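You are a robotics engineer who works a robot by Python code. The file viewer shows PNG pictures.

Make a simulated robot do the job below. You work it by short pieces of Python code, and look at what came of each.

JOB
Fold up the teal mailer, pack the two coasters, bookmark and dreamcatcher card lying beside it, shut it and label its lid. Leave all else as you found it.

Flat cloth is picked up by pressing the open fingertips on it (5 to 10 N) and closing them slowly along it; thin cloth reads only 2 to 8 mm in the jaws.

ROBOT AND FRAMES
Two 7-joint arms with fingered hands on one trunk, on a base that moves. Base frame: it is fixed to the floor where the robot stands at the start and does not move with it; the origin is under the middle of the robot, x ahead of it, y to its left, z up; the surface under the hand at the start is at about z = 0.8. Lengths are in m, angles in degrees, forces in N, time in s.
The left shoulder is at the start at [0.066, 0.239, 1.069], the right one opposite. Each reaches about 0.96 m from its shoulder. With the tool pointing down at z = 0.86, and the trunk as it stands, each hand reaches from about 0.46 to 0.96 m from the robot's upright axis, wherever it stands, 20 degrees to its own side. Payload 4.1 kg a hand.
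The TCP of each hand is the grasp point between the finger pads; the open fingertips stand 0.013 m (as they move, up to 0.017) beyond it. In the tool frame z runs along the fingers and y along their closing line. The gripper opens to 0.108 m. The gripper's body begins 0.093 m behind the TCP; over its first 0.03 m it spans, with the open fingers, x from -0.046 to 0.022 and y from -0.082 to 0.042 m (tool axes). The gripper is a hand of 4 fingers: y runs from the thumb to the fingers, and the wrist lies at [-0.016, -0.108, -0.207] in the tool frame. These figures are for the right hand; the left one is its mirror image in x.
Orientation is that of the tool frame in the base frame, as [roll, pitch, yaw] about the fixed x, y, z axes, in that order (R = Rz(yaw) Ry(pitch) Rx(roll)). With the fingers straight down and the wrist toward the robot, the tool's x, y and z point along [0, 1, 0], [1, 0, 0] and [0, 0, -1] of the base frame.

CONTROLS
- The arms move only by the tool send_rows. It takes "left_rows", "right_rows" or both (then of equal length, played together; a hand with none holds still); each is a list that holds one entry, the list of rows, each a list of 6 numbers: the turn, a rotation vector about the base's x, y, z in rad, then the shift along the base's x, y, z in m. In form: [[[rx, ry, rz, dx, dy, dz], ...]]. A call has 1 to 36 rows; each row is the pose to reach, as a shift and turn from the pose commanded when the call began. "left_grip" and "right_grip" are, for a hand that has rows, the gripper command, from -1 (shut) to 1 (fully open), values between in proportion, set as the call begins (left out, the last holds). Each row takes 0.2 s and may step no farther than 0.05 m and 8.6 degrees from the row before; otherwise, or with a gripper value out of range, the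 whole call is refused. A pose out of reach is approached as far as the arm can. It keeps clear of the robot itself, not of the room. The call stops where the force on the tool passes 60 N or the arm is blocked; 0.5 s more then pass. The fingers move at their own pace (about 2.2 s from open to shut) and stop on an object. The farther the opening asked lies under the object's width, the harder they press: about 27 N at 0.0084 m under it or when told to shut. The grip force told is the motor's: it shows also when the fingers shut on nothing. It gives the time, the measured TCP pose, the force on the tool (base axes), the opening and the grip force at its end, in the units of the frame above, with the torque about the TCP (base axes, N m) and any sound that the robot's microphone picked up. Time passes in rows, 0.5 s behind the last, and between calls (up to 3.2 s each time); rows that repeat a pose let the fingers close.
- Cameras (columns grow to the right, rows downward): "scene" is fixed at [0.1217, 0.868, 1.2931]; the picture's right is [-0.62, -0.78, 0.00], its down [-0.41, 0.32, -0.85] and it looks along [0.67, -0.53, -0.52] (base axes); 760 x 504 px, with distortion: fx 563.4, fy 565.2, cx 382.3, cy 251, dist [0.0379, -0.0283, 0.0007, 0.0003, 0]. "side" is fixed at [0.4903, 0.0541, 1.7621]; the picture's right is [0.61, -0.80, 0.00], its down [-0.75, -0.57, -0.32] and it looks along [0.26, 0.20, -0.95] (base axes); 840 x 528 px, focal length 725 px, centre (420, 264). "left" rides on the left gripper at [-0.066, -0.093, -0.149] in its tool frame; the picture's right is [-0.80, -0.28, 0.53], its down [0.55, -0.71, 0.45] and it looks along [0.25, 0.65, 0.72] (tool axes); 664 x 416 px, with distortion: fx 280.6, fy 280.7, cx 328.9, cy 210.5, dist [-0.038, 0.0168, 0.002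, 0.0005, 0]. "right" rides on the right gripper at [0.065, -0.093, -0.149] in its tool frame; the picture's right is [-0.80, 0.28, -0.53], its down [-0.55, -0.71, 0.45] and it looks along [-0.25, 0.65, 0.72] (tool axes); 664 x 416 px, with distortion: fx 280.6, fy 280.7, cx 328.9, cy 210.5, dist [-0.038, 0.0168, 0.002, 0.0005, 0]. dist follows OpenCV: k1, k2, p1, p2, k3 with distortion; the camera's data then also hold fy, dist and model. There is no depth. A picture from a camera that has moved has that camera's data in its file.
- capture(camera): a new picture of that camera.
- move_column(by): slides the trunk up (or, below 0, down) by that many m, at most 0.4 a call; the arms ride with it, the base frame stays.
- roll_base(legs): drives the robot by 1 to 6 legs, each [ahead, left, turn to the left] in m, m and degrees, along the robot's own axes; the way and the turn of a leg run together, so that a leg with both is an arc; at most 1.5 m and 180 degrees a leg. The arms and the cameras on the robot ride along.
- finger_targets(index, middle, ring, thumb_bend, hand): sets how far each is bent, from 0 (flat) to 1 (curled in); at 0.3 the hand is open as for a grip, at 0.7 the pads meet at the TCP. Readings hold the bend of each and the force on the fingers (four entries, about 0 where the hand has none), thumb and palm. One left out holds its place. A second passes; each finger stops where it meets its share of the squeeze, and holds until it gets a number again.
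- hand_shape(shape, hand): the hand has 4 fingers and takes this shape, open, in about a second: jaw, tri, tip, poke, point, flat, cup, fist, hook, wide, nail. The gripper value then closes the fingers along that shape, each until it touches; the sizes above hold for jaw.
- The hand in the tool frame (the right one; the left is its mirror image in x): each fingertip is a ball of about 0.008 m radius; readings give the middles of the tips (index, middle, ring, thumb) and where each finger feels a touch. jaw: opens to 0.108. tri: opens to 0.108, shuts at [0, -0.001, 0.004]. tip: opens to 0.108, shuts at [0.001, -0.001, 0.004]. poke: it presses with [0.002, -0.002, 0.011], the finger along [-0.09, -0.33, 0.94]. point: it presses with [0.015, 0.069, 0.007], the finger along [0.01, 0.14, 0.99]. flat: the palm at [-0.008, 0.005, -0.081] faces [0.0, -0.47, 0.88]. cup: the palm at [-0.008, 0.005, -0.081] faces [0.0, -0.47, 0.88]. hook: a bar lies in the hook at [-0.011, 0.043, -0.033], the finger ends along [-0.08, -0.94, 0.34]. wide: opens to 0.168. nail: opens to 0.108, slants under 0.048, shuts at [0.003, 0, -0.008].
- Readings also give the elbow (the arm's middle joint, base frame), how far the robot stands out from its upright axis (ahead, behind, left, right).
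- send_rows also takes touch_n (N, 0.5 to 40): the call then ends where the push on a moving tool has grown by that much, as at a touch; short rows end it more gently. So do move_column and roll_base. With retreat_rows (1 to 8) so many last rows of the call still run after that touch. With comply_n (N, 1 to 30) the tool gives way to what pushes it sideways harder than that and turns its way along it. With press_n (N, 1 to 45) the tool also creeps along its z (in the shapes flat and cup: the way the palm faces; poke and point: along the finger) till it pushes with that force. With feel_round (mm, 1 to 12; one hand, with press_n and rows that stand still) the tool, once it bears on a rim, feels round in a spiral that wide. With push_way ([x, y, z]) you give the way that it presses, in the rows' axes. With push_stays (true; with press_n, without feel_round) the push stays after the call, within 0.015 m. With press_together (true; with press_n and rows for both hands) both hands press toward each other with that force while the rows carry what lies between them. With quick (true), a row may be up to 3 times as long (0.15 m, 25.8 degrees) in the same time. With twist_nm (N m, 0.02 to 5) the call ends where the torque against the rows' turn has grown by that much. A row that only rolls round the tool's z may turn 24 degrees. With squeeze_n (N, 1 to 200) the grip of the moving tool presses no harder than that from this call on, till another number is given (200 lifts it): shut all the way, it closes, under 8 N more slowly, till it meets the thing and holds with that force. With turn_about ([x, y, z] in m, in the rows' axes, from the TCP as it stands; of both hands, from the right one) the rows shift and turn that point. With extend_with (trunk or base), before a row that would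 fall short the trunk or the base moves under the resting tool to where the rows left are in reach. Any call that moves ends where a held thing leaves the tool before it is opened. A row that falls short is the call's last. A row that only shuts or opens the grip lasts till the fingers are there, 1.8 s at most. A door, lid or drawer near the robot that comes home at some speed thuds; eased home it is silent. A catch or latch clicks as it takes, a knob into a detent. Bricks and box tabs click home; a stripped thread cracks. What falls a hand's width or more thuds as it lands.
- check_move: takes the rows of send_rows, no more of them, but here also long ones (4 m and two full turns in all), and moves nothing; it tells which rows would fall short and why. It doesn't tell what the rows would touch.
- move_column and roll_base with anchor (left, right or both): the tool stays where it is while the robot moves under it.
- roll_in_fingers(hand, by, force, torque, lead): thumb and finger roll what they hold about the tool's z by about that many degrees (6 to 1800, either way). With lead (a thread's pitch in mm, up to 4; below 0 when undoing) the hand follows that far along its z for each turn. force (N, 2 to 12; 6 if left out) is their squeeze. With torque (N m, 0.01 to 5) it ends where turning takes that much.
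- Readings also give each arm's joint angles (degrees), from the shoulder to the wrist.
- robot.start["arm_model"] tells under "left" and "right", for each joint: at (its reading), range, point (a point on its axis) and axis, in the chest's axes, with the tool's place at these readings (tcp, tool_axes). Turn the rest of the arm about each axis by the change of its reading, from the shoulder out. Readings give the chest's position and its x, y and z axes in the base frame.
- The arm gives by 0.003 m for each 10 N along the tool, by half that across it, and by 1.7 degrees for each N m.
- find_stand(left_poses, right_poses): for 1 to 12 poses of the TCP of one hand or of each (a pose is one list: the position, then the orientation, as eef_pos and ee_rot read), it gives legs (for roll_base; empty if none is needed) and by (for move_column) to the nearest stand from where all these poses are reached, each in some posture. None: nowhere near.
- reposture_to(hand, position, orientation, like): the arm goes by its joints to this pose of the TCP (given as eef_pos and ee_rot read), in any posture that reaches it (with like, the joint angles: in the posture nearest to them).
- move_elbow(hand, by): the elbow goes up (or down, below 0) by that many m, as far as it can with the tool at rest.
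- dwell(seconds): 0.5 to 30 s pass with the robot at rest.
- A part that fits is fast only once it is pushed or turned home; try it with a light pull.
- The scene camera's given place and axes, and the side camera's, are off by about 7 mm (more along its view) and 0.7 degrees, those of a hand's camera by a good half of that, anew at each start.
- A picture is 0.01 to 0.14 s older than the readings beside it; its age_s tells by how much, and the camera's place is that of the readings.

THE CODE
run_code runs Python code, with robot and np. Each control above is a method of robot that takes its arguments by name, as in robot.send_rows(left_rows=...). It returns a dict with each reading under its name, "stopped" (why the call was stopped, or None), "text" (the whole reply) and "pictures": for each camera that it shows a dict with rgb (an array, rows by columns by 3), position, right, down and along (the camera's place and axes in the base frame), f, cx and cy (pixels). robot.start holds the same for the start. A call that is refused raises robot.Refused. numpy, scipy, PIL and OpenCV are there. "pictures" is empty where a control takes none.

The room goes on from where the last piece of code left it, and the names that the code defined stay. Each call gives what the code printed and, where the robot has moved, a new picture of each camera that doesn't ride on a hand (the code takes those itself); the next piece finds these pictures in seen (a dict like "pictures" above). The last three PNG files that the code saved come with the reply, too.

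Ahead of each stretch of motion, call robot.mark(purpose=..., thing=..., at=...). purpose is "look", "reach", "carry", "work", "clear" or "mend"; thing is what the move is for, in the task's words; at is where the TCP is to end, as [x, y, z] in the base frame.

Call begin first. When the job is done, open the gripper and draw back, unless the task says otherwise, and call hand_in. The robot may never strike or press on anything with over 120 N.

Request:
begin()

```text
The code runs in /workdir/runs/start0.
time: 0.0
left_eef_pos: [0.4362, 0.4837, 0.9318]
left_ee_rot: [-179.9, 0.1, 90.0]
left_contact_force: [0.3, -0.4, 0.8]
left_wrist_torque: [-0.03, -0.03, -0.03]
left_gripper_width: 0.1077
left_gripper_force: 0.0
left_shape: jaw
left_bend: [0.3, 0.3, 0.3, 0.3]
left_finger forces: [0.0, 0.1, 0.1, 0.1, 0.0, 0.0]
left_fingertips: [[-0.0094, 0.0606, 0.0033], [0.0101, 0.0618, 0.0043], [0.028, 0.0616, 0.0], [0.007, -0.0606, 0.002]]
left_joint angles: [-10.9, 71.6, 32.7, 139.2, 71.4, -87.8, 34.9]
left_elbow: [0.0534, 0.6093, 0.965]
right_eef_pos: [0.5623, -0.0321, 0.9436]
right_ee_rot: [-179.9, 0.1, 89.9]
right_contact_force: [-0.2, 0.0, -0.8]
right_wrist_torque: [-0.01, 0.02, -0.01]
right_gripper_width: 0.1077
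right_gripper_force: 0.1
right_shape: jaw
right_bend: [0.3, 0.3, 0.3, 0.3]
right_finger forces: [0.0, 0.0, 0.0, 0.1, 0.0, 0.1]
right_fingertips: [[0.0091, 0.0604, 0.004], [-0.0102, 0.0622, 0.004], [-0.028, 0.0627, -0.0002], [-0.0071, -0.0611, 0.0021]]
right_joint angles: [68.6, 34.4, -51.1, 130.2, 48.6, -115.2, 88.3]
right_elbow: [0.4431, -0.3557, 0.9958]
trunk travel left (down, up): [-0.575, 0.365]
robot x, y, heading: [-0.0035, 0.0008, 0.3]
stands out: [0.643, 0.289, 0.69, 0.429]
chest position: [0.0038, 0.0015, 1.0674]
chest axes: [[1.0, 0.0, -0.003], [0.0, 1.0, -0.0016], [0.003, 0.0016, 1.0]]
at 0 s; pictures: scene, side
```

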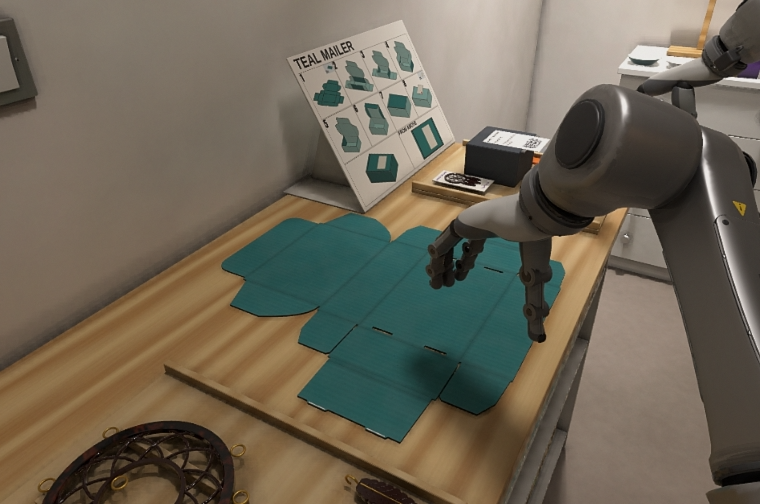

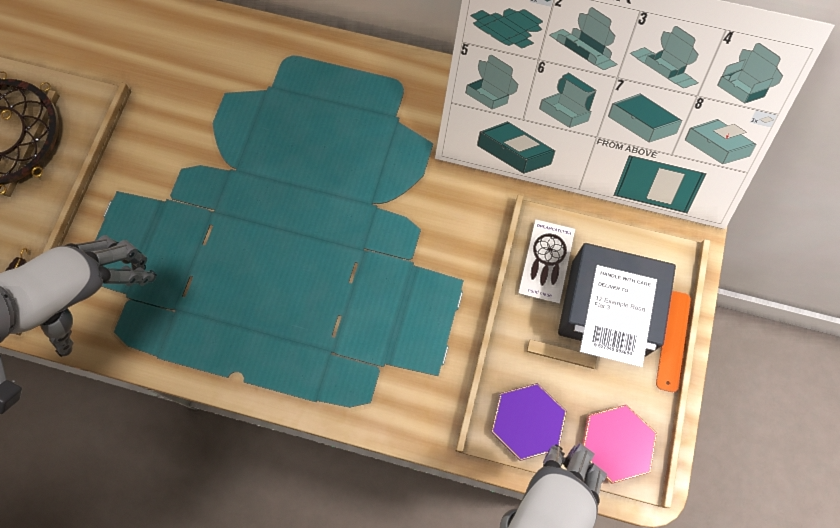

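```python
import numpy as np, cv2
from PIL import Image
print(robot.start.keys())
P=robot.start['pictures']
for k,v in P.items():
    print(k,{a:(b if a!='rgb' else b.shape) for a,b in v.items()})
print(robot.start['arm_model'])
def save(name,rgb,box=None,s=1):
    im=Image.fromarray(np.asarray(rgb).astype(np.uint8))
    if box: im=im.crop(box)
    if s!=1: im=im.resize((int(im.width*s),int(im.height*s)),Image.LANCZOS)
    im.save(name)
save('a.png',P['side']['rgb'],(420,0,840,240),3.5)
save('b.png',P['scene']['rgb'],(270,10,470,220),5)
save('c.png',P['side']['rgb'],(80,40,480,420),3)
```

```text
dict_keys(['stopped', 'text', 'time', 'left_eef_pos', 'left_ee_rot', 'left_contact_force', 'left_wrist_torque', 'left_gripper_width', 'left_gripper_force', 'left_shape', 'left_bend', 'left_finger forces', 'left_fingertips', 'left_joint angles', 'left_elbow', 'right_eef_pos', 'right_ee_rot', 'right_contact_force', 'right_wrist_torque', 'right_gripper_width', 'right_gripper_force', 'right_shape', 'right_bend', 'right_finger forces', 'right_fingertips', 'right_joint angles', 'right_elbow', 'trunk travel left (down, up)', 'robot x, y, heading', 'stands out', 'chest position', 'chest axes', 'pictures', 'arm_model'])
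scene {'position': array([0.1217, 0.868 , 1.2931]), 'right': array([-0.6202, -0.7844,  0.    ]), 'down': array([-0.4083,  0.3228, -0.8539]), 'along': array([ 0.6698, -0.5296, -0.5205]), 'f': 563.4, 'cx': 382.3, 'cy': 251.0, 'fy': 565.2, 'dist': array([ 0.0379, -0.0283,  0.0007,  0.0003,  0.    ]), 'model': 'radial', 'age_s': 0.034, 'rgb': (504, 760, 3)}
right {'position': array([0.467 , 0.0326, 1.0934]), 'right': array([ 0.2844, -0.7968,  0.5331]), 'down': array([-0.7062, -0.5502, -0.4456]), 'along': array([ 0.6484, -0.2498, -0.7191]), 'f': 280.6, 'cx': 328.9, 'cy': 210.5, 'fy': 280.7, 'dist': array([-0.038 ,  0.0168,  0.002 ,  0.0005,  0.    ]), 'model': 'radial', 'age_s': 0.035, 'rgb': (416, 664, 3)}
left {'position': array([0.3433, 0.418 , 1.0798]), 'right': array([-0.2837, -0.7982, -0.5314]), 'down': array([-0.706 ,  0.5489, -0.4475]), 'along': array([ 0.6489,  0.2482, -0.7192]), 'f': 280.6, 'cx': 328.9, 'cy': 210.5, 'fy': 280.7, 'dist': array([-0.038 ,  0.0168,  0.002 ,  0.0005,  0.    ]), 'model': 'radial', 'age_s': 0.037, 'rgb': (416, 664, 3)}
side {'position': array([0.4903, 0.0541, 1.7621]), 'right': array([ 0.6064, -0.7952,  0.    ]), 'down': array([-0.7526, -0.5739, -0.3229]), 'along': array([ 0.2568,  0.1958, -0.9464]), 'f': 725.3, 'cx': 420.0, 'cy': 264.0, 'age_s': 0.024, 'rgb': (528, 840, 3)}
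{'left': {'at': [-10.87, 71.56, 32.71, 139.17, 71.42, -87.75, 34.87], 'range': [[-66.0, 170.0], [-23.0, 147.0], [-147.0, 147.0], [2.0, 144.0], [-164.0, 164.0], [-115.0, 115.0], [-172.0, 172.0]], 'point': [[0.0668, 0.1639, 0.0008], [0.0627, 0.2374, 0.0013], [0.0502, 0.346, -0.0338], [0.0496, 0.6065, -0.1043], [0.1405, 0.5708, -0.053], [0.3219, 0.4958, 0.0738], [0.3552, 0.4959, 0.0301]], 'axis': [[0.0009, -0.9549, -0.2971], [0.9826, 0.056, -0.177], [0.1089, -0.9461, 0.3051], [0.4045, -0.2382, -0.883], [-0.6761, 0.5723, -0.4641], [-0.4549, -0.8197, -0.3481], [-0.6057, -0.0017, 0.7957]], 'slides': [False, False, False, False, False, False, False], 'tcp': [0.4311, 0.48, -0.1326], 'tool_axes': [[0.0, 1.0, 0.0022], [1.0, 0.0, 0.0049], [0.0049, 0.0022, -1.0]]}, 'right': {'at': [68.65, 34.41, -51.07, 130.23, 48.61, -115.23, 88.33], 'range': [[-66.0, 170.0], [-23.0, 147.0], [-147.0, 147.0], [2.0, 144.0], [-164.0, 164.0], [-115.0, 115.0], [-172.0, 172.0]], 'point': [[0.0668, -0.1674, 0.0002], [0.087, -0.2369, 0.0134], [0.1892, -0.2812, -0.0145], [0.4418, -0.3574, -0.0713], [0.4472, -0.2538, -0.0341], [0.4458, -0.0529, 0.0855], [0.4791, -0.0528, 0.0418]], 'axis': [[-0.0009, -0.9558, 0.2939], [-0.3614, -0.2738, -0.8913], [0.8903, -0.3852, -0.2427], [0.1071, -0.3408, 0.934], [-0.2372, 0.9035, 0.3569], [0.7952, -0.0304, 0.6056], [0.6059, 0.0015, -0.7956]], 'slides': [False, False, False, False, False, False, False], 'tcp': [0.5551, -0.0363, -0.1209], 'tool_axes': [[0.0001, 1.0, 0.002], [1.0, -0.0001, 0.0051], [0.0051, 0.002, -1.0]]}}
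at 0 s; pictures: a.png, b.png, c.png
```

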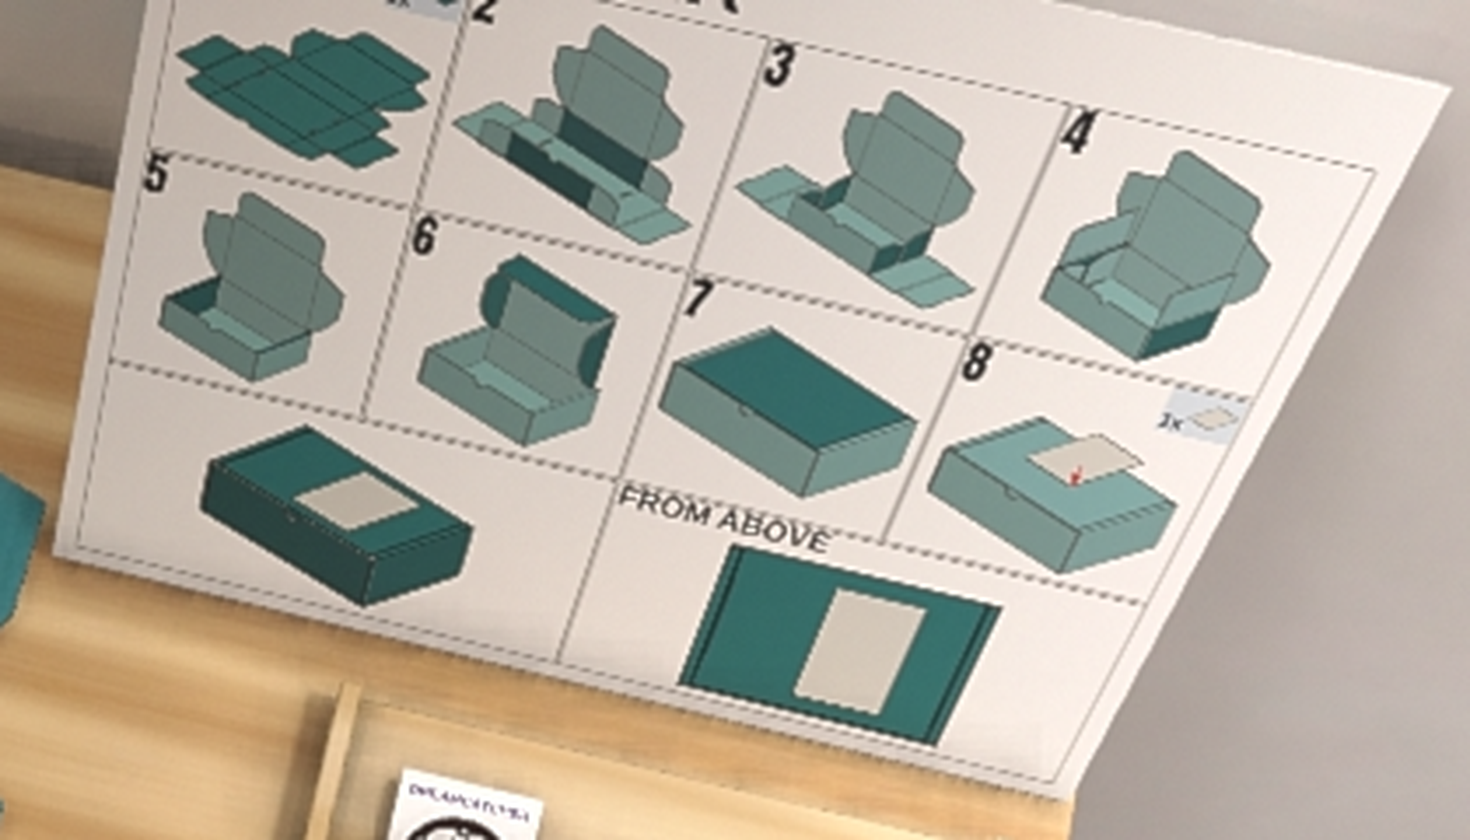

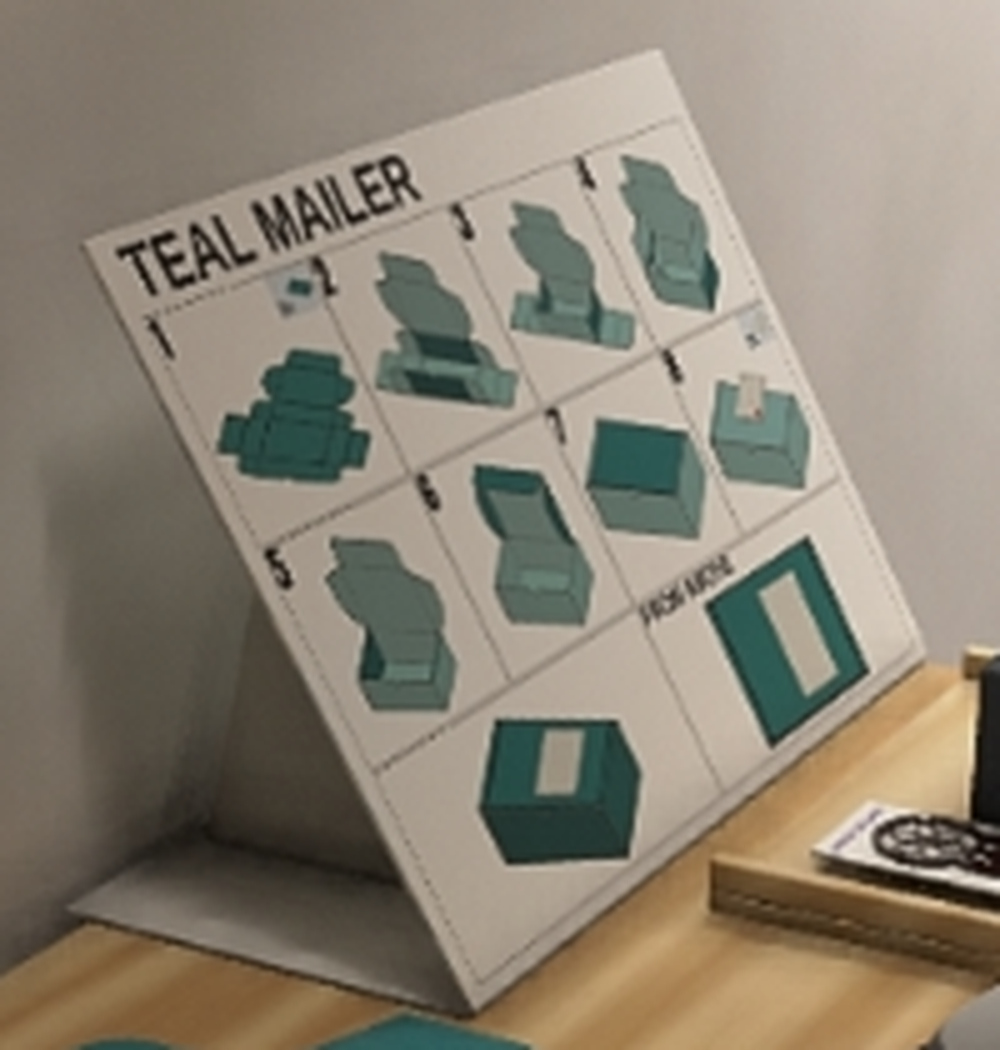

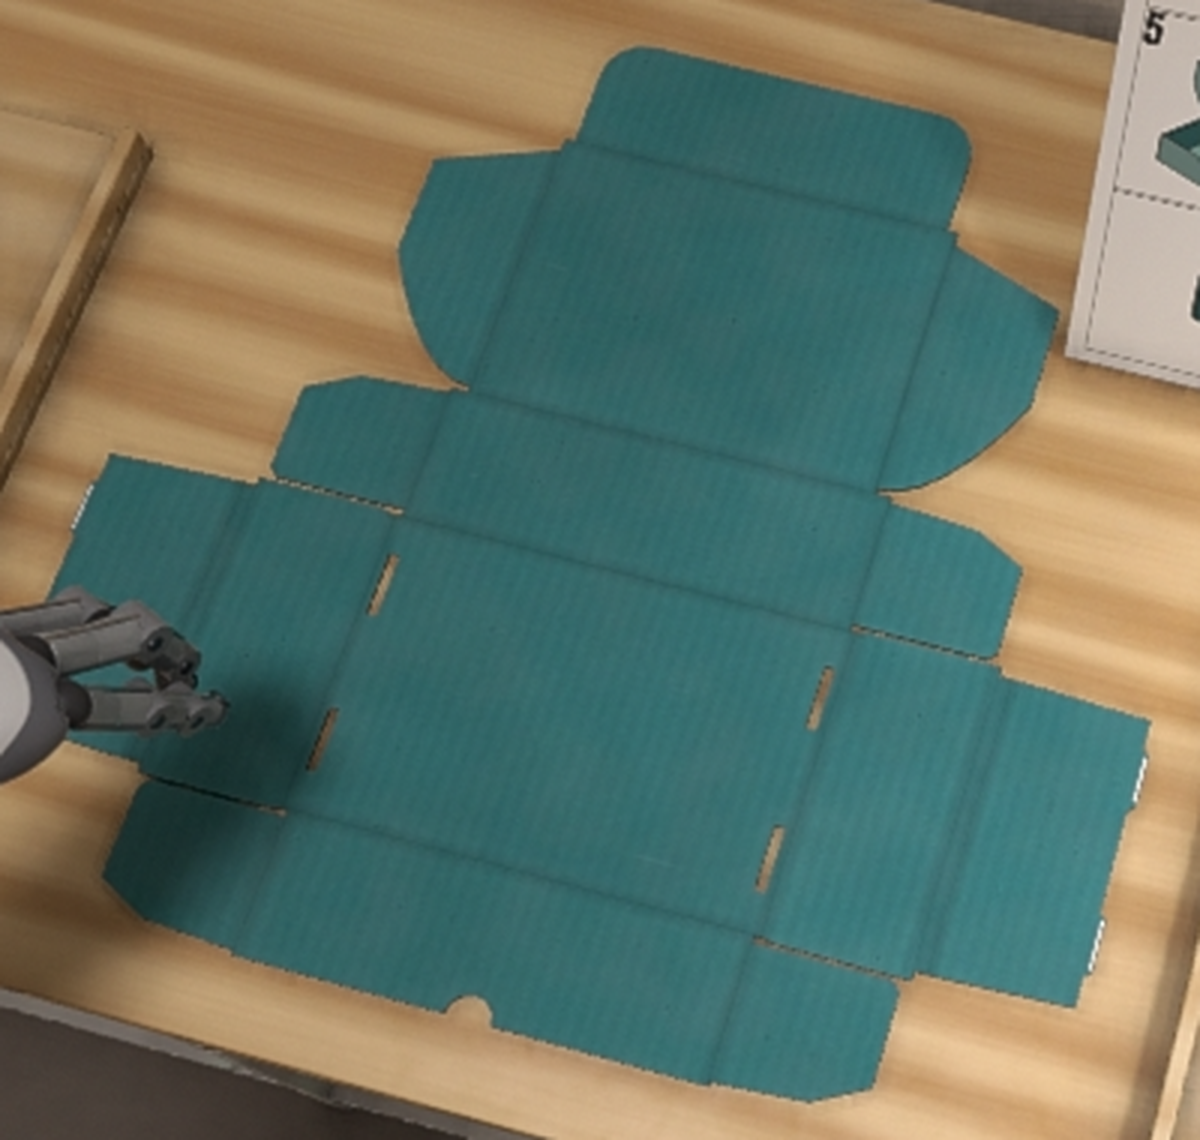

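```python
save('a.png',P['left']['rgb'],None,2)
save('b.png',P['right']['rgb'],None,2)
def proj(c,X):
    X=np.atleast_2d(np.asarray(X,float))
    d=X-c['position']
    x=d@c['right'];y=d@c['down'];z=d@c['along']
    x=x/z;y=y/z
    if 'dist' in c and c['dist'] is not None:
        k1,k2,p1,p2,k3=c['dist']
        r2=x*x+y*y
        f=1+k1*r2+k2*r2**2+k3*r2**3
        x,y=x*f+2*p1*x*y+p2*(r2+2*x*x), y*f+p1*(r2+2*y*y)+2*p2*x*y
    return np.stack([c['f']*x+c['cx'],c.get('fy',c['f'])*y+c['cy']],-1)
def ray(c,uv):
    u,v=uv
    if 'dist' in c and c['dist'] is not None:
        K=np.array([[c['f'],0,c['cx']],[0,c.get('fy',c['f']),c['cy']],[0,0,1]])
        x,y=cv2.undistortPoints(np.array([[[u,v]]],float),K,np.asarray(c['dist'],float))[0,0]
    else:
        x,y=(u-c['cx'])/c['f'],(v-c['cy'])/c['f']
    d=x*c['right']+y*c['down']+c['along']
    return d/np.linalg.norm(d)
def onz(c,uv,z):
    d=ray(c,uv);return c['position']+d*(z-c['position'][2])/d[2]
def tri(*a):
    A=np.zeros((3,3));b=np.zeros(3)
    for c,uv in a:
        d=ray(c,uv);M=np.eye(3)-np.outer(d,d);A+=M;b+=M@c['position']
    X=np.linalg.solve(A,b)
    return X,[float(np.linalg.norm(np.cross(X-c['position'],ray(c,uv)))) for c,uv in a]
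def top(c,z,xr,yr,res=0.001):
    xs=np.arange(xr[1],xr[0],-res);ys=np.arange(yr[1],yr[0],-res)
    Y,X=np.meshgrid(ys,xs)
    pts=np.stack([X.ravel(),Y.ravel(),np.full(X.size,z)],-1)
    uv=proj(c,pts).reshape(X.shape+(2,)).astype(np.float32)
    return cv2.remap(np.asarray(c['rgb']),uv[...,0],uv[...,1],cv2.INTER_CUBIC)
save('c.png',top(P['side'],0.8,(0.2,1.3),(-0.4,0.9)))
S=P['side'];C=P['scene']
for n,a,b in [('sideL far',(117,192),(299,397)),('lidflapL',(224,93),(230,305)),('frontL',(157,359),(518,375))]:
    print(n,tri((S,a),(C,b)))
```

```text
sideL far (array([0.56334001, 0.65532865, 0.80848099]), [0.011044450273413086, 0.011044450273412807])
lidflapL (array([0.77707719, 0.64090753, 0.81037299]), [0.011313098426776911, 0.011313098426776679])
frontL (array([0.42169557, 0.43830448, 0.81968587]), [0.011215574231768307, 0.011215574231768463])
at 0 s; pictures: a.png, b.png, c.png
```

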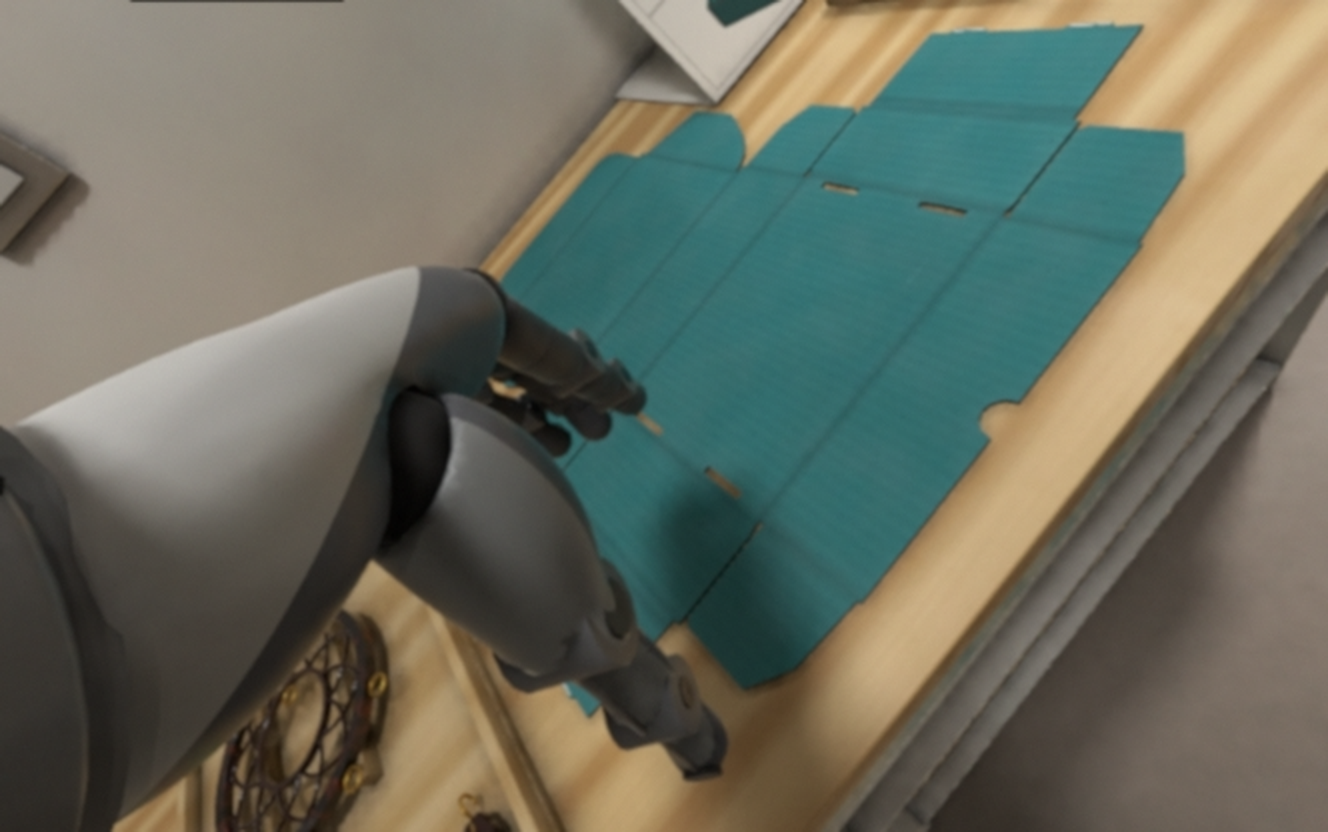

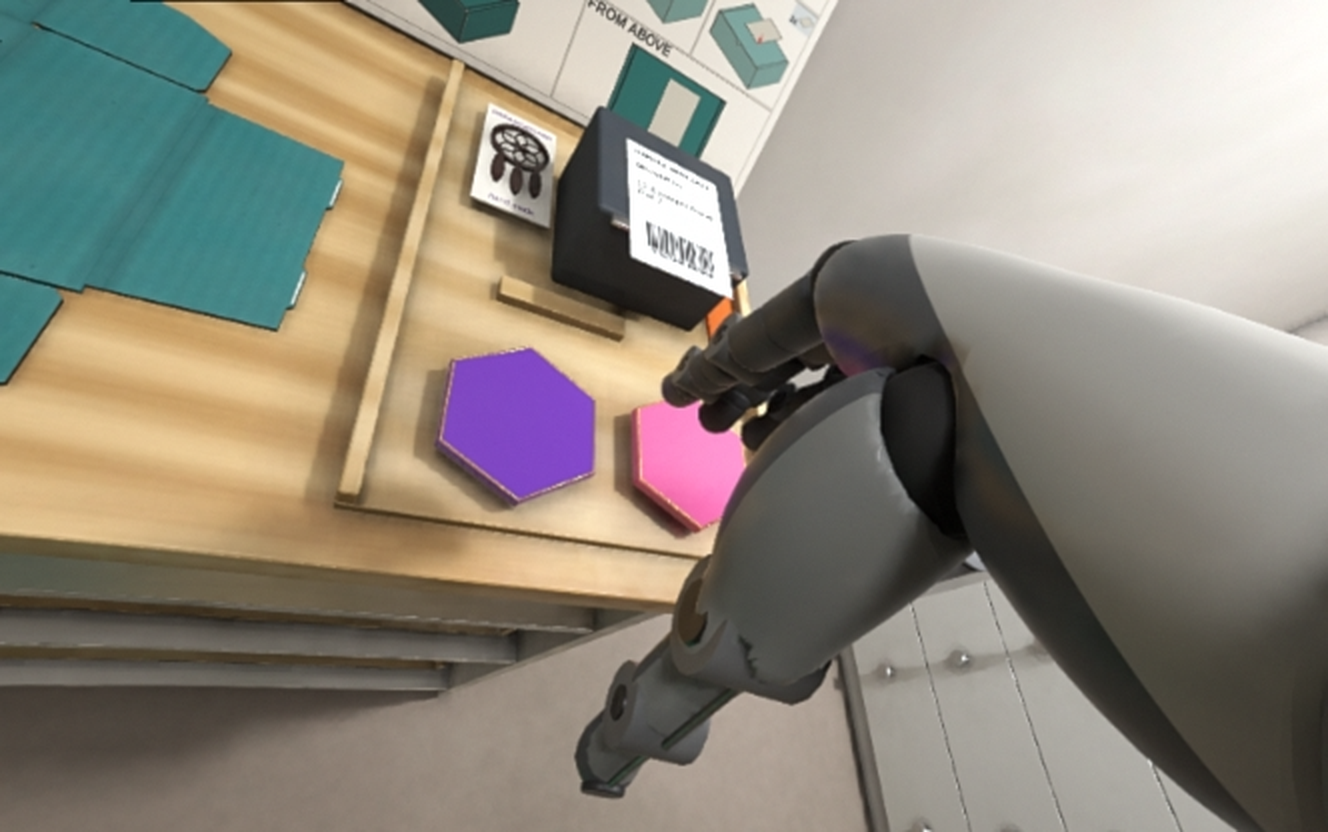

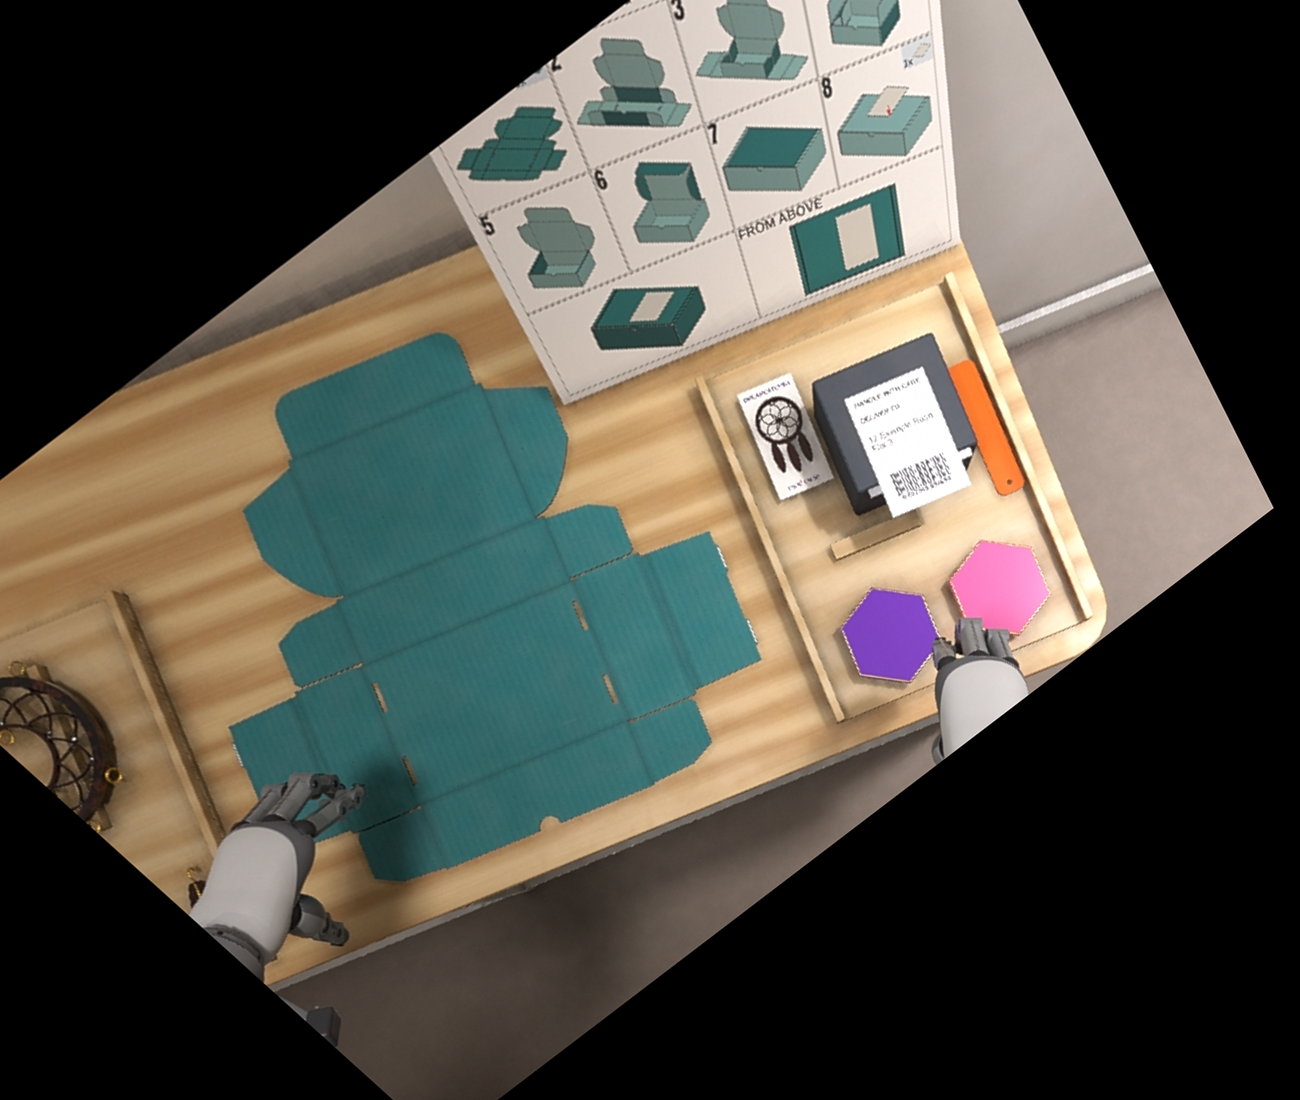

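```python
L0=P['left'];R0=P['right']
def topsafe(c,z,xr,yr,res=0.001):
    xs=np.arange(xr[1],xr[0],-res);ys=np.arange(yr[1],yr[0],-res)
    Y,X=np.meshgrid(ys,xs)
    pts=np.stack([X.ravel(),Y.ravel(),np.full(X.size,z)],-1)
    d=pts-c['position'];zz=d@c['along'];ok=(zz>0.02)&(np.hypot(d@c['right'],d@c['down'])<1.7*zz)
    uv=proj(c,pts);uv[~ok]=-10
    uv=uv.reshape(X.shape+(2,)).astype(np.float32)
    return cv2.remap(np.asarray(c['rgb']),uv[...,0],uv[...,1],cv2.INTER_CUBIC)
ims=[topsafe(c,0.803,(0.35,1.05),(-0.2,0.72)) for c in (S,C,L0,R0)]
save('a.png',np.vstack([np.hstack(ims[:2]),np.hstack(ims[2:])]))
save('b.png',S['rgb'],(440,170,740,528),3.5)
save('c.png',C['rgb'],(400,100,620,260),6)
```

```text
at 0 s; pictures: a.png, b.png, c.png
```

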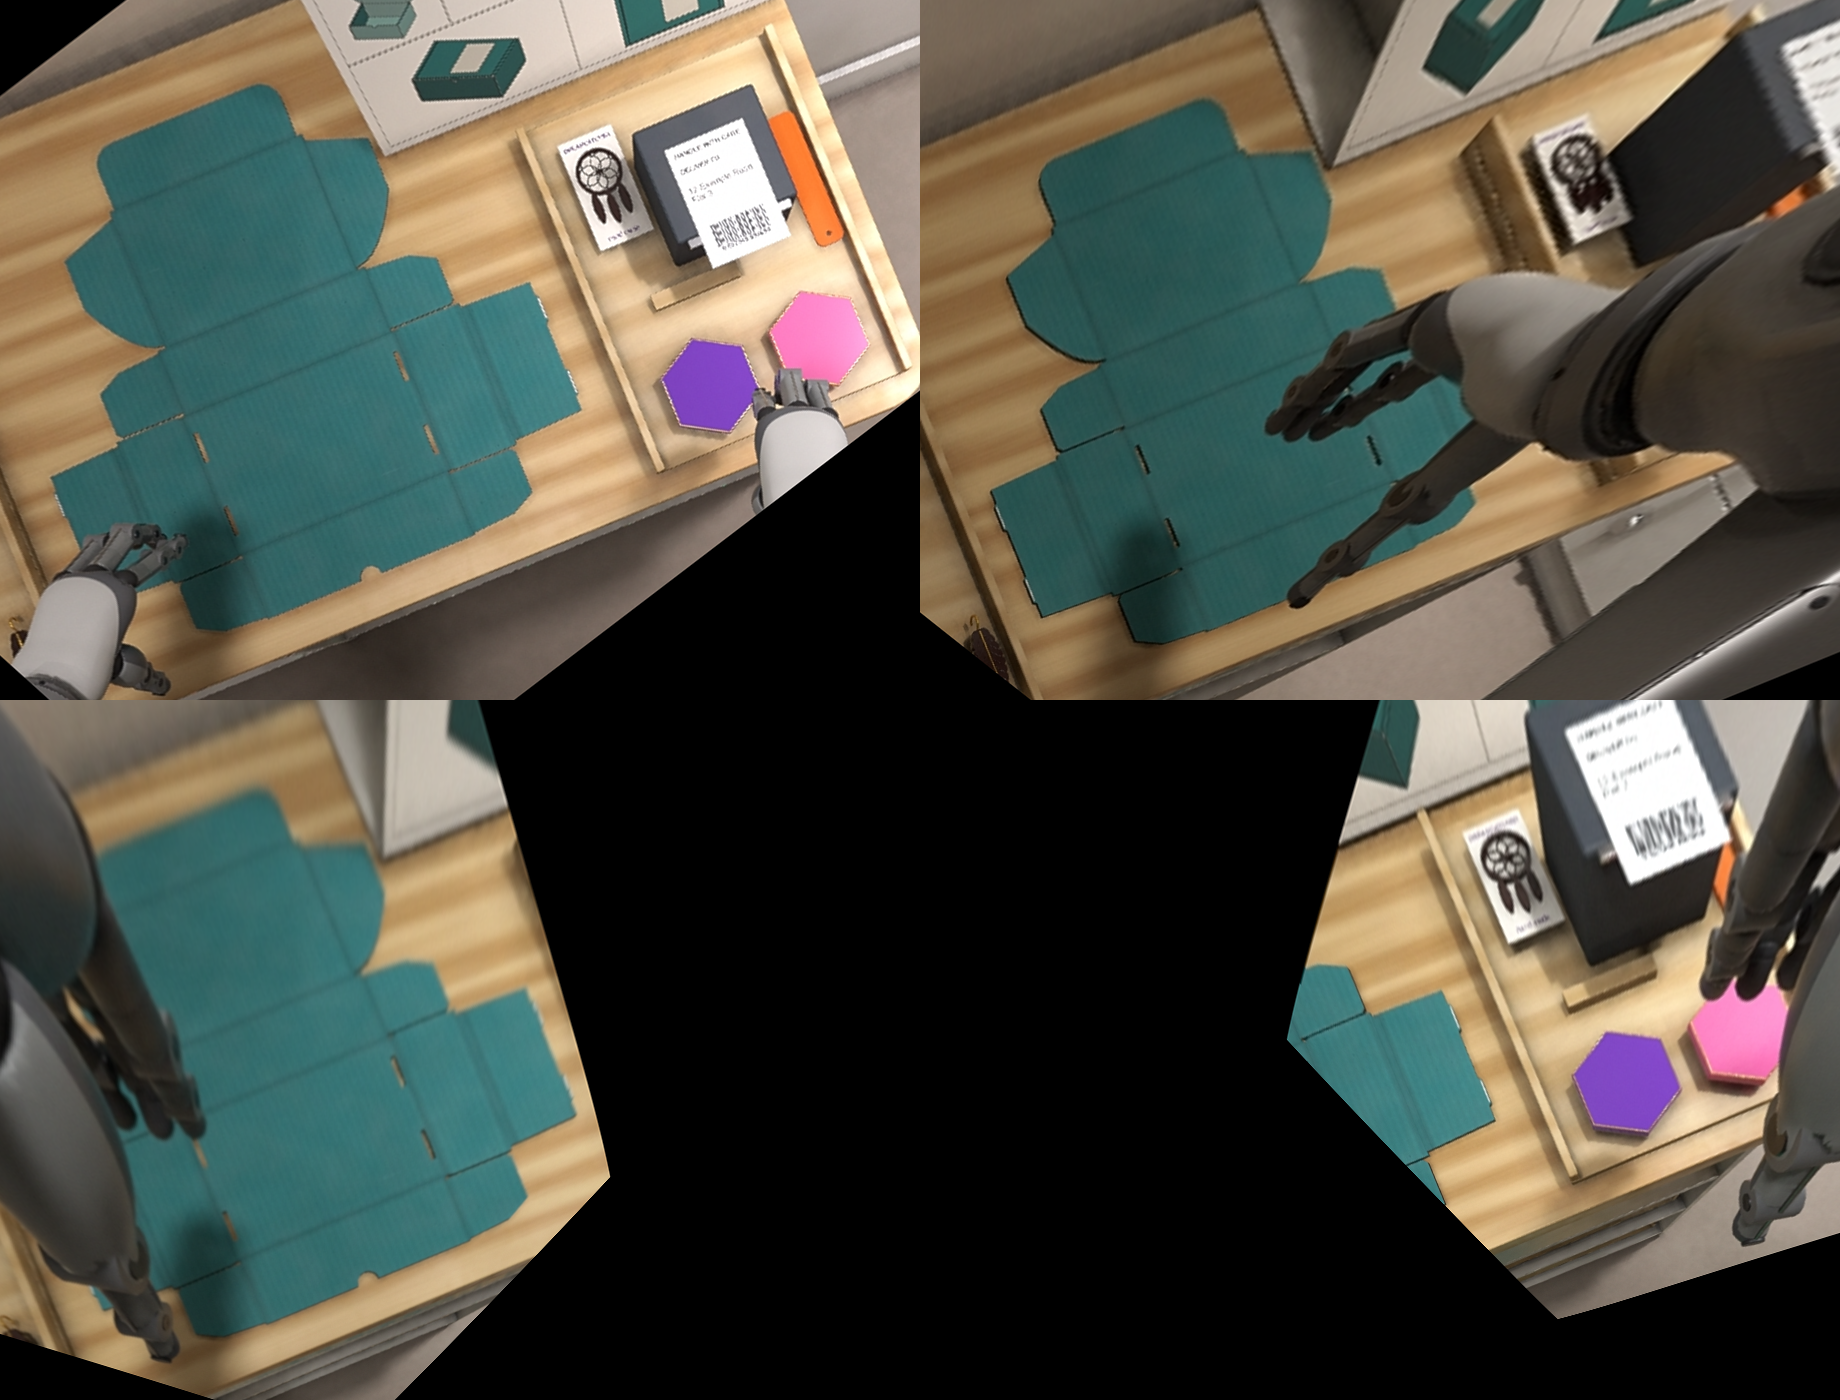

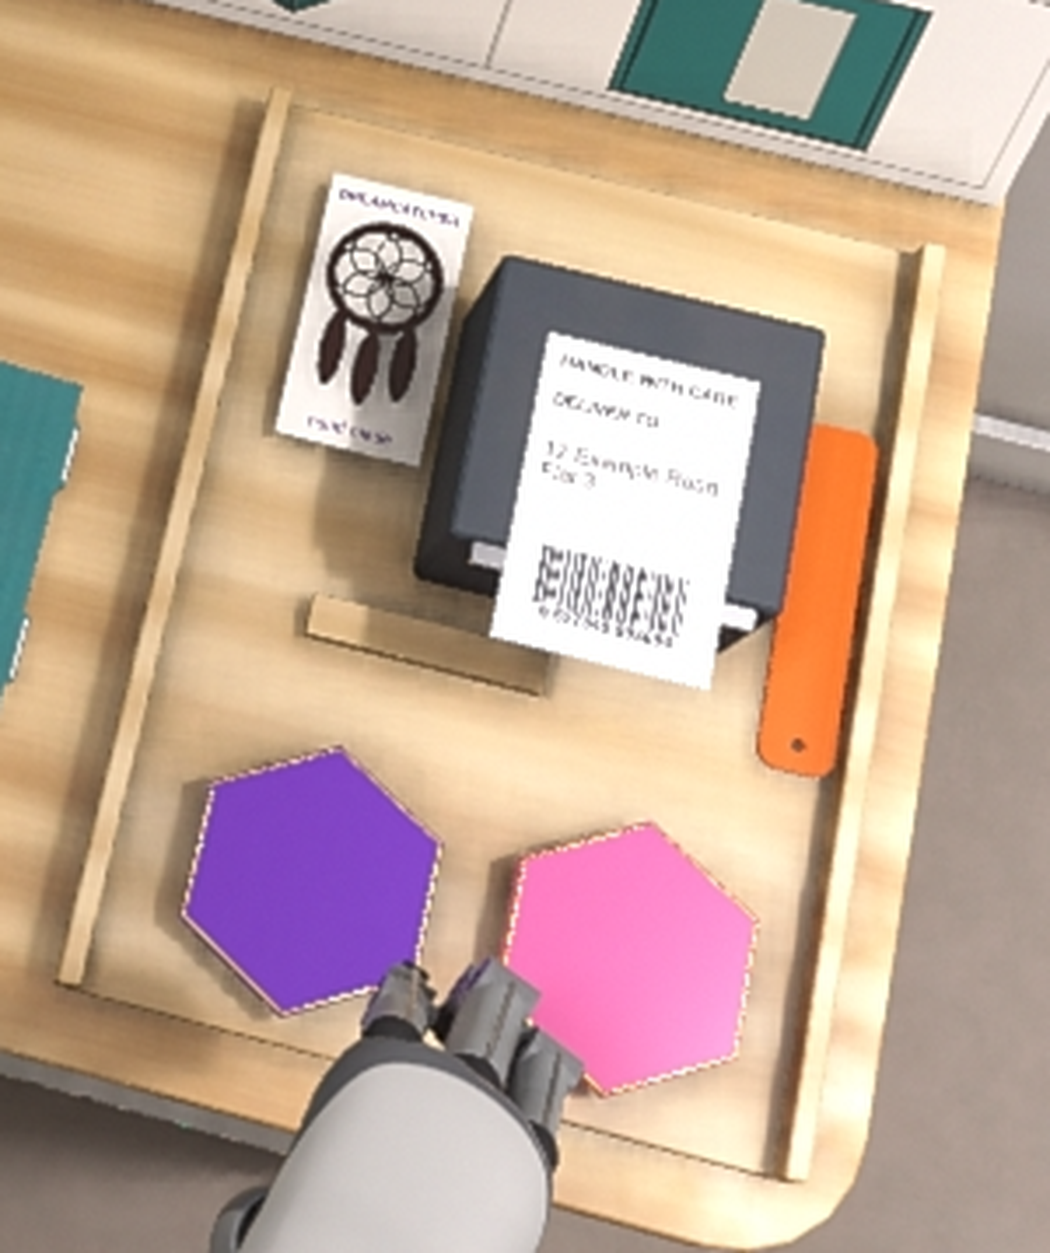

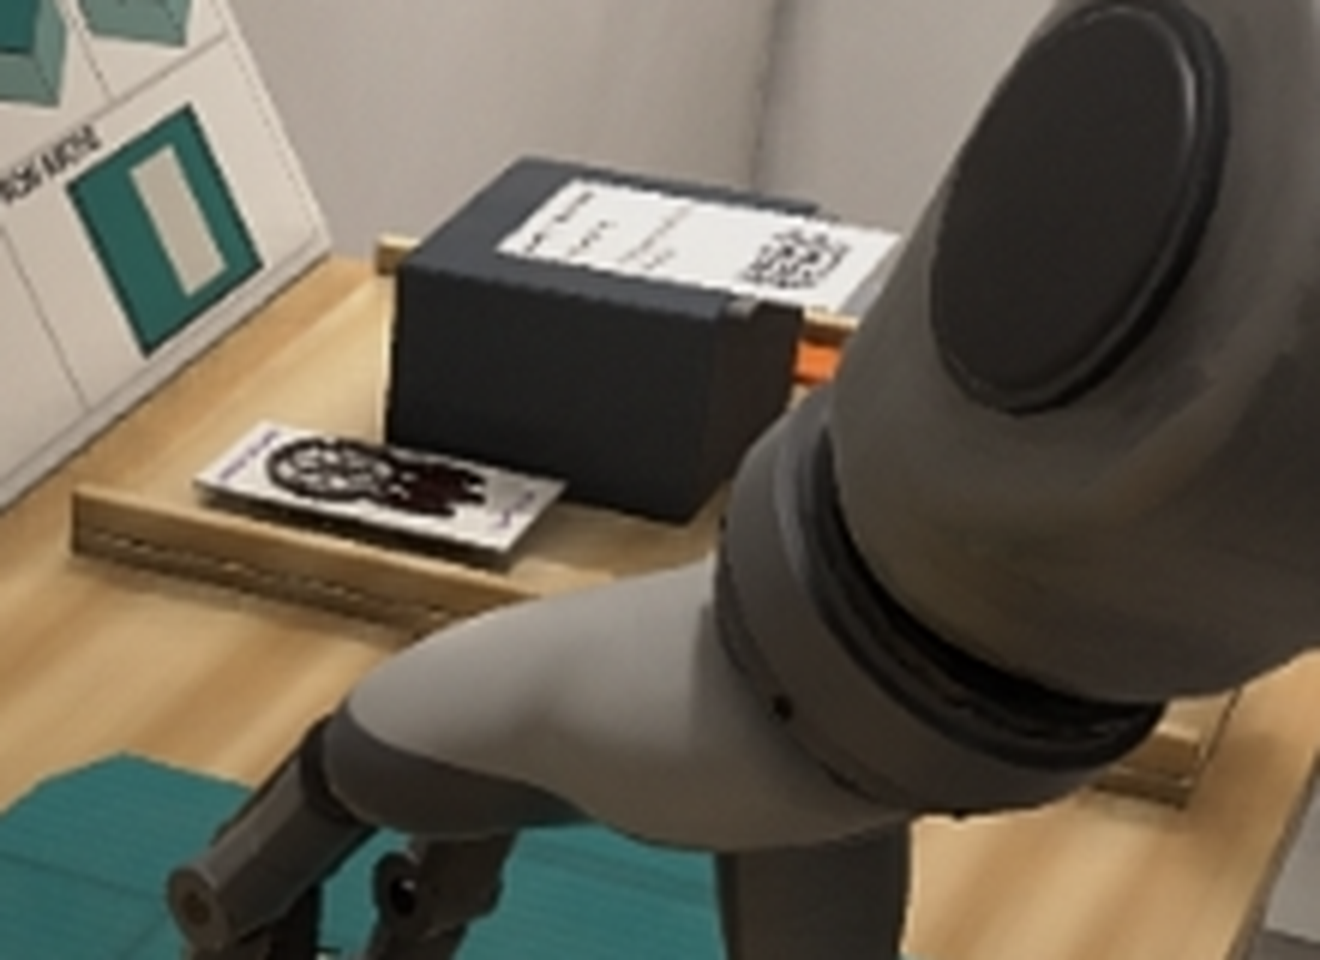

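```python
from scipy.optimize import least_squares
from scipy.spatial.transform import Rotation as Rot
def feat(im):
    im=im.astype(np.float32)+5
    return cv2.GaussianBlur((im[...,0]-im[...,2])/(im.sum(-1)),(0,0),1.2)
F=[feat(i) for i in ims]
pts=[(52,478),(67,263),(163,348),(101,392),(119,437),(112,213),(298,135),(370,140),(360,268),(436,258),(453,304),(529,284),(580,408),(531,485),(371,574),(200,628),(229,520),(201,447),(401,365),(432,438),(262,85),(100,155),(388,190),(517,447),(180,582),(393,328),(451,470),(238,558)]
obs=[]
cams=[S,C,L0,R0]
for j,(u,v) in enumerate(pts):
    h=16
    T=F[0][v-h:v+h+1,u-h:u+h+1]
    o=[(0,proj(S,[1.05-v*.001,0.72-u*.001,0.803])[0])]
    s=''
    for k in (1,2,3):
        du,dv={1:(19,13),2:(-3,6),3:(-7,10)}[k]
        r=12
        if u+du-h-r<0: continue
        W=F[k][v+dv-h-r:v+dv+h+r+1,u+du-h-r:u+du+h+r+1]
        m=cv2.matchTemplate(W,T,cv2.TM_CCOEFF_NORMED)
        _,mx,_,l=cv2.minMaxLoc(m)
        if mx>0.88 and 0<l[0]<2*r and 0<l[1]<2*r:
            a,b=l
            sa=a+0.5*(m[b,a-1]-m[b,a+1])/(m[b,a-1]-2*m[b,a]+m[b,a+1]);sb=b+0.5*(m[b-1,a]-m[b+1,a])/(m[b-1,a]-2*m[b,a]+m[b+1,a])
            uu,vv=u+du+sa-r,v+dv+sb-r
            o.append((k,proj(cams[k],[1.05-vv*.001,0.72-uu*.001,0.803])[0]))
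            s+=f' c{k}:({uu-u:.1f},{vv-v:.1f},{mx:.2f})'
    print((u,v),s)
    obs.append(o)
```

```text
(52, 478)  c1:(20.0,12.7,1.00)
(67, 263)  c1:(22.2,15.0,1.00)
(163, 348)  c1:(18.7,13.9,0.99)
(101, 392)  c1:(20.8,13.5,1.00)
(119, 437)  c1:(19.9,12.6,0.97)
(112, 213)  c1:(21.6,15.1,1.00)
(298, 135)  c1:(22.2,14.7,0.99) c2:(-3.2,7.0,0.98)
(370, 140)  c1:(25.0,12.5,0.96) c2:(-2.2,5.7,0.96)
(360, 268)  c1:(21.6,12.9,0.99) c2:(-2.8,6.1,0.96)
(436, 258)  c1:(23.3,12.1,0.99) c2:(-3.7,5.9,0.99) c3:(-9.0,9.1,1.00)
(453, 304)  c2:(-4.1,6.9,0.98) c3:(-8.4,9.2,0.98)
(529, 284)  c2:(-4.3,6.0,0.99) c3:(-7.6,8.3,1.00)
(580, 408)  c2:(-5.0,5.5,1.00) c3:(-6.2,10.3,1.00)
(531, 485)  c1:(24.2,13.1,0.94) c2:(-4.4,5.2,1.00) c3:(-7.0,8.1,0.90)
(371, 574)  c2:(-2.3,5.4,1.00)
(200, 628)  c1:(19.2,12.0,1.00) c2:(-1.0,5.5,1.00)
(229, 520)  c1:(20.0,12.9,0.99) c2:(-1.2,6.3,0.99)
(201, 447)  c1:(20.1,13.0,0.97) c2:(-1.7,4.7,0.98)
(401, 365)  c2:(-3.2,6.1,0.98)
(432, 438)  c2:(-3.2,6.2,0.98)
(262, 85)  c1:(22.7,15.2,0.99) c2:(-3.4,6.0,0.97)
(100, 155)  c1:(22.9,16.1,1.00) c2:(0.0,8.9,0.97)
(388, 190)  c1:(22.8,12.9,0.99) c2:(-3.9,5.3,1.00)
(517, 447)  c2:(-3.8,5.4,0.99) c3:(-7.0,11.3,0.99)
(180, 582)  c1:(19.3,13.1,0.99) c2:(-0.8,6.1,0.99)
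(393, 328) 
(451, 470)  c2:(-4.8,6.2,0.95)
(238, 558)  c1:(17.6,13.1,0.96) c2:(-1.7,5.8,0.95)
at 0 s; pictures: none, as the robot has not moved
```

```python
def z2(p,o,s): return ((p[0]+.5)/s-.5+o[0],(p[1]+.5)/s-.5+o[1])
sZ=lambda p:z2(p,(440,170),3.5); cZ=lambda p:z2(p,(400,100),6); rZ=lambda p:z2(p,(0,0),2)
free={'labTL':[(0,sZ((549,333))),(3,rZ((627,139))),(1,cZ((497,247)))],
'labTR':[(0,sZ((760,381))),(3,rZ((716,184))),(1,cZ((570,180)))],
'labBL':[(0,sZ((491,636))),(3,rZ((631,257)))],
'labBR':[(0,sZ((710,688))),(3,rZ((731,298)))],
'cTL':[(0,sZ((333,174))),(3,rZ((489,104))),(1,cZ((194,476)))],
'cTR':[(0,sZ((474,205))),(3,rZ((556,136))),(1,cZ((262,421)))],
'cBL':[(0,sZ((276,432))),(3,rZ((472,197))),(1,cZ((507,552)))],
'cBR':[(0,sZ((418,465))),(3,rZ((548,227))),(1,cZ((567,482)))],
'p1':[(0,sZ((340,746))),(3,rZ((531,347)))],'p2':[(0,sZ((441,845))),(3,rZ((596,401)))],
'p4':[(0,sZ((283,1015))),(3,rZ((517,501)))],'p5':[(0,sZ((183,915))),(3,rZ((438,441)))],'p6':[(0,sZ((210,787))),(3,rZ((450,362)))]}
pl=[o for o in obs if len(o)>1]
def adj(c,p):
    R=Rot.from_rotvec(p[:3]).as_matrix();c=dict(c)
    for k in('right','down','along'): c[k]=R@c[k]
    c['position']=c['position']+p[3:];return c
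fk=list(free)
x0=np.concatenate([np.zeros(24),[0.803],np.concatenate([onz(S,o[0][1],.803)[:2] for o in pl]),np.concatenate([tri(*[(cams[k],uv) for k,uv in free[n]])[0] for n in fk])])
def res(x):
    cs=[adj(cams[i],x[6*i:6*i+6]) for i in range(4)]
    r=[]
    for i in range(4):
        f=1 if i<2 else .55
        r+=list(x[6*i:6*i+3]/np.radians(.5*f))+list(x[6*i+3:6*i+6]/(.005*f))
    n=25
    for o in pl:
        X=[x[n],x[n+1],x[24]];n+=2
        for k,uv in o: r+=list((proj(cs[k],X)[0]-uv)/.5)
    for nm in fk:
        X=x[n:n+3];n+=3
        for k,uv in free[nm]: r+=list((proj(cs[k],X)[0]-uv)/.6)
    return np.array(r)
sol=least_squares(res,x0,loss='soft_l1')
x=sol.x;print(sol.cost,x[24])
for i in range(4): print(np.degrees(x[6*i:6*i+3]).round(2),(x[6*i+3:6*i+6]*1000).round(1))
cov=np.linalg.inv(sol.jac.T@sol.jac);print('sd z',cov[24,24]**.5,cov[25,25]**.5,cov[26,26]**.5)
FP={nm:x[25+2*len(pl)+3*i:][:3] for i,nm in enumerate(fk)}
for k,v in FP.items():print(k,v.round(4))
cs=[adj(cams[i],x[6*i:6*i+6]) for i in range(4)]
ZT=x[24]
ba=x.copy()
save('a.png',topsafe(cs[0],ZT,(0.38,1.0),(0.08,0.72),0.0004))
```

```text
28.384405978695014 0.8071132271773865
[-0.41  0.39  0.18] [-2.   9.5 -2.3]
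[ 0.45 -0.17  0.56] [2.  5.3 0. ]
[-0.19  0.19 -0.08] [-2.6 -1.7  3.6]
[-0.04  0.01 -0.11] [ 2.6 -1.  -1.9]
sd z 0.0038914506995177053 0.0032997030437984876 0.003730162728714227
labTL [0.8521 0.06   0.8899]
labTR [ 0.8832 -0.0098  0.8902]
labBL [0.7468 0.015  0.8894]
labBR [ 0.7778 -0.0545  0.8893]
cTL [0.8829 0.1637 0.8246]
cTR [0.9058 0.1125 0.8244]
cBL [0.7825 0.1207 0.8234]
cBR [0.8039 0.0704 0.8252]
p1 [0.6969 0.0329 0.8295]
p2 [ 0.6892 -0.0167  0.831 ]
p4 [ 0.6061 -0.0051  0.8285]
p5 [0.6129 0.0437 0.8268]
p6 [0.6555 0.0628 0.8296]
at 0 s; pictures: a.png
```

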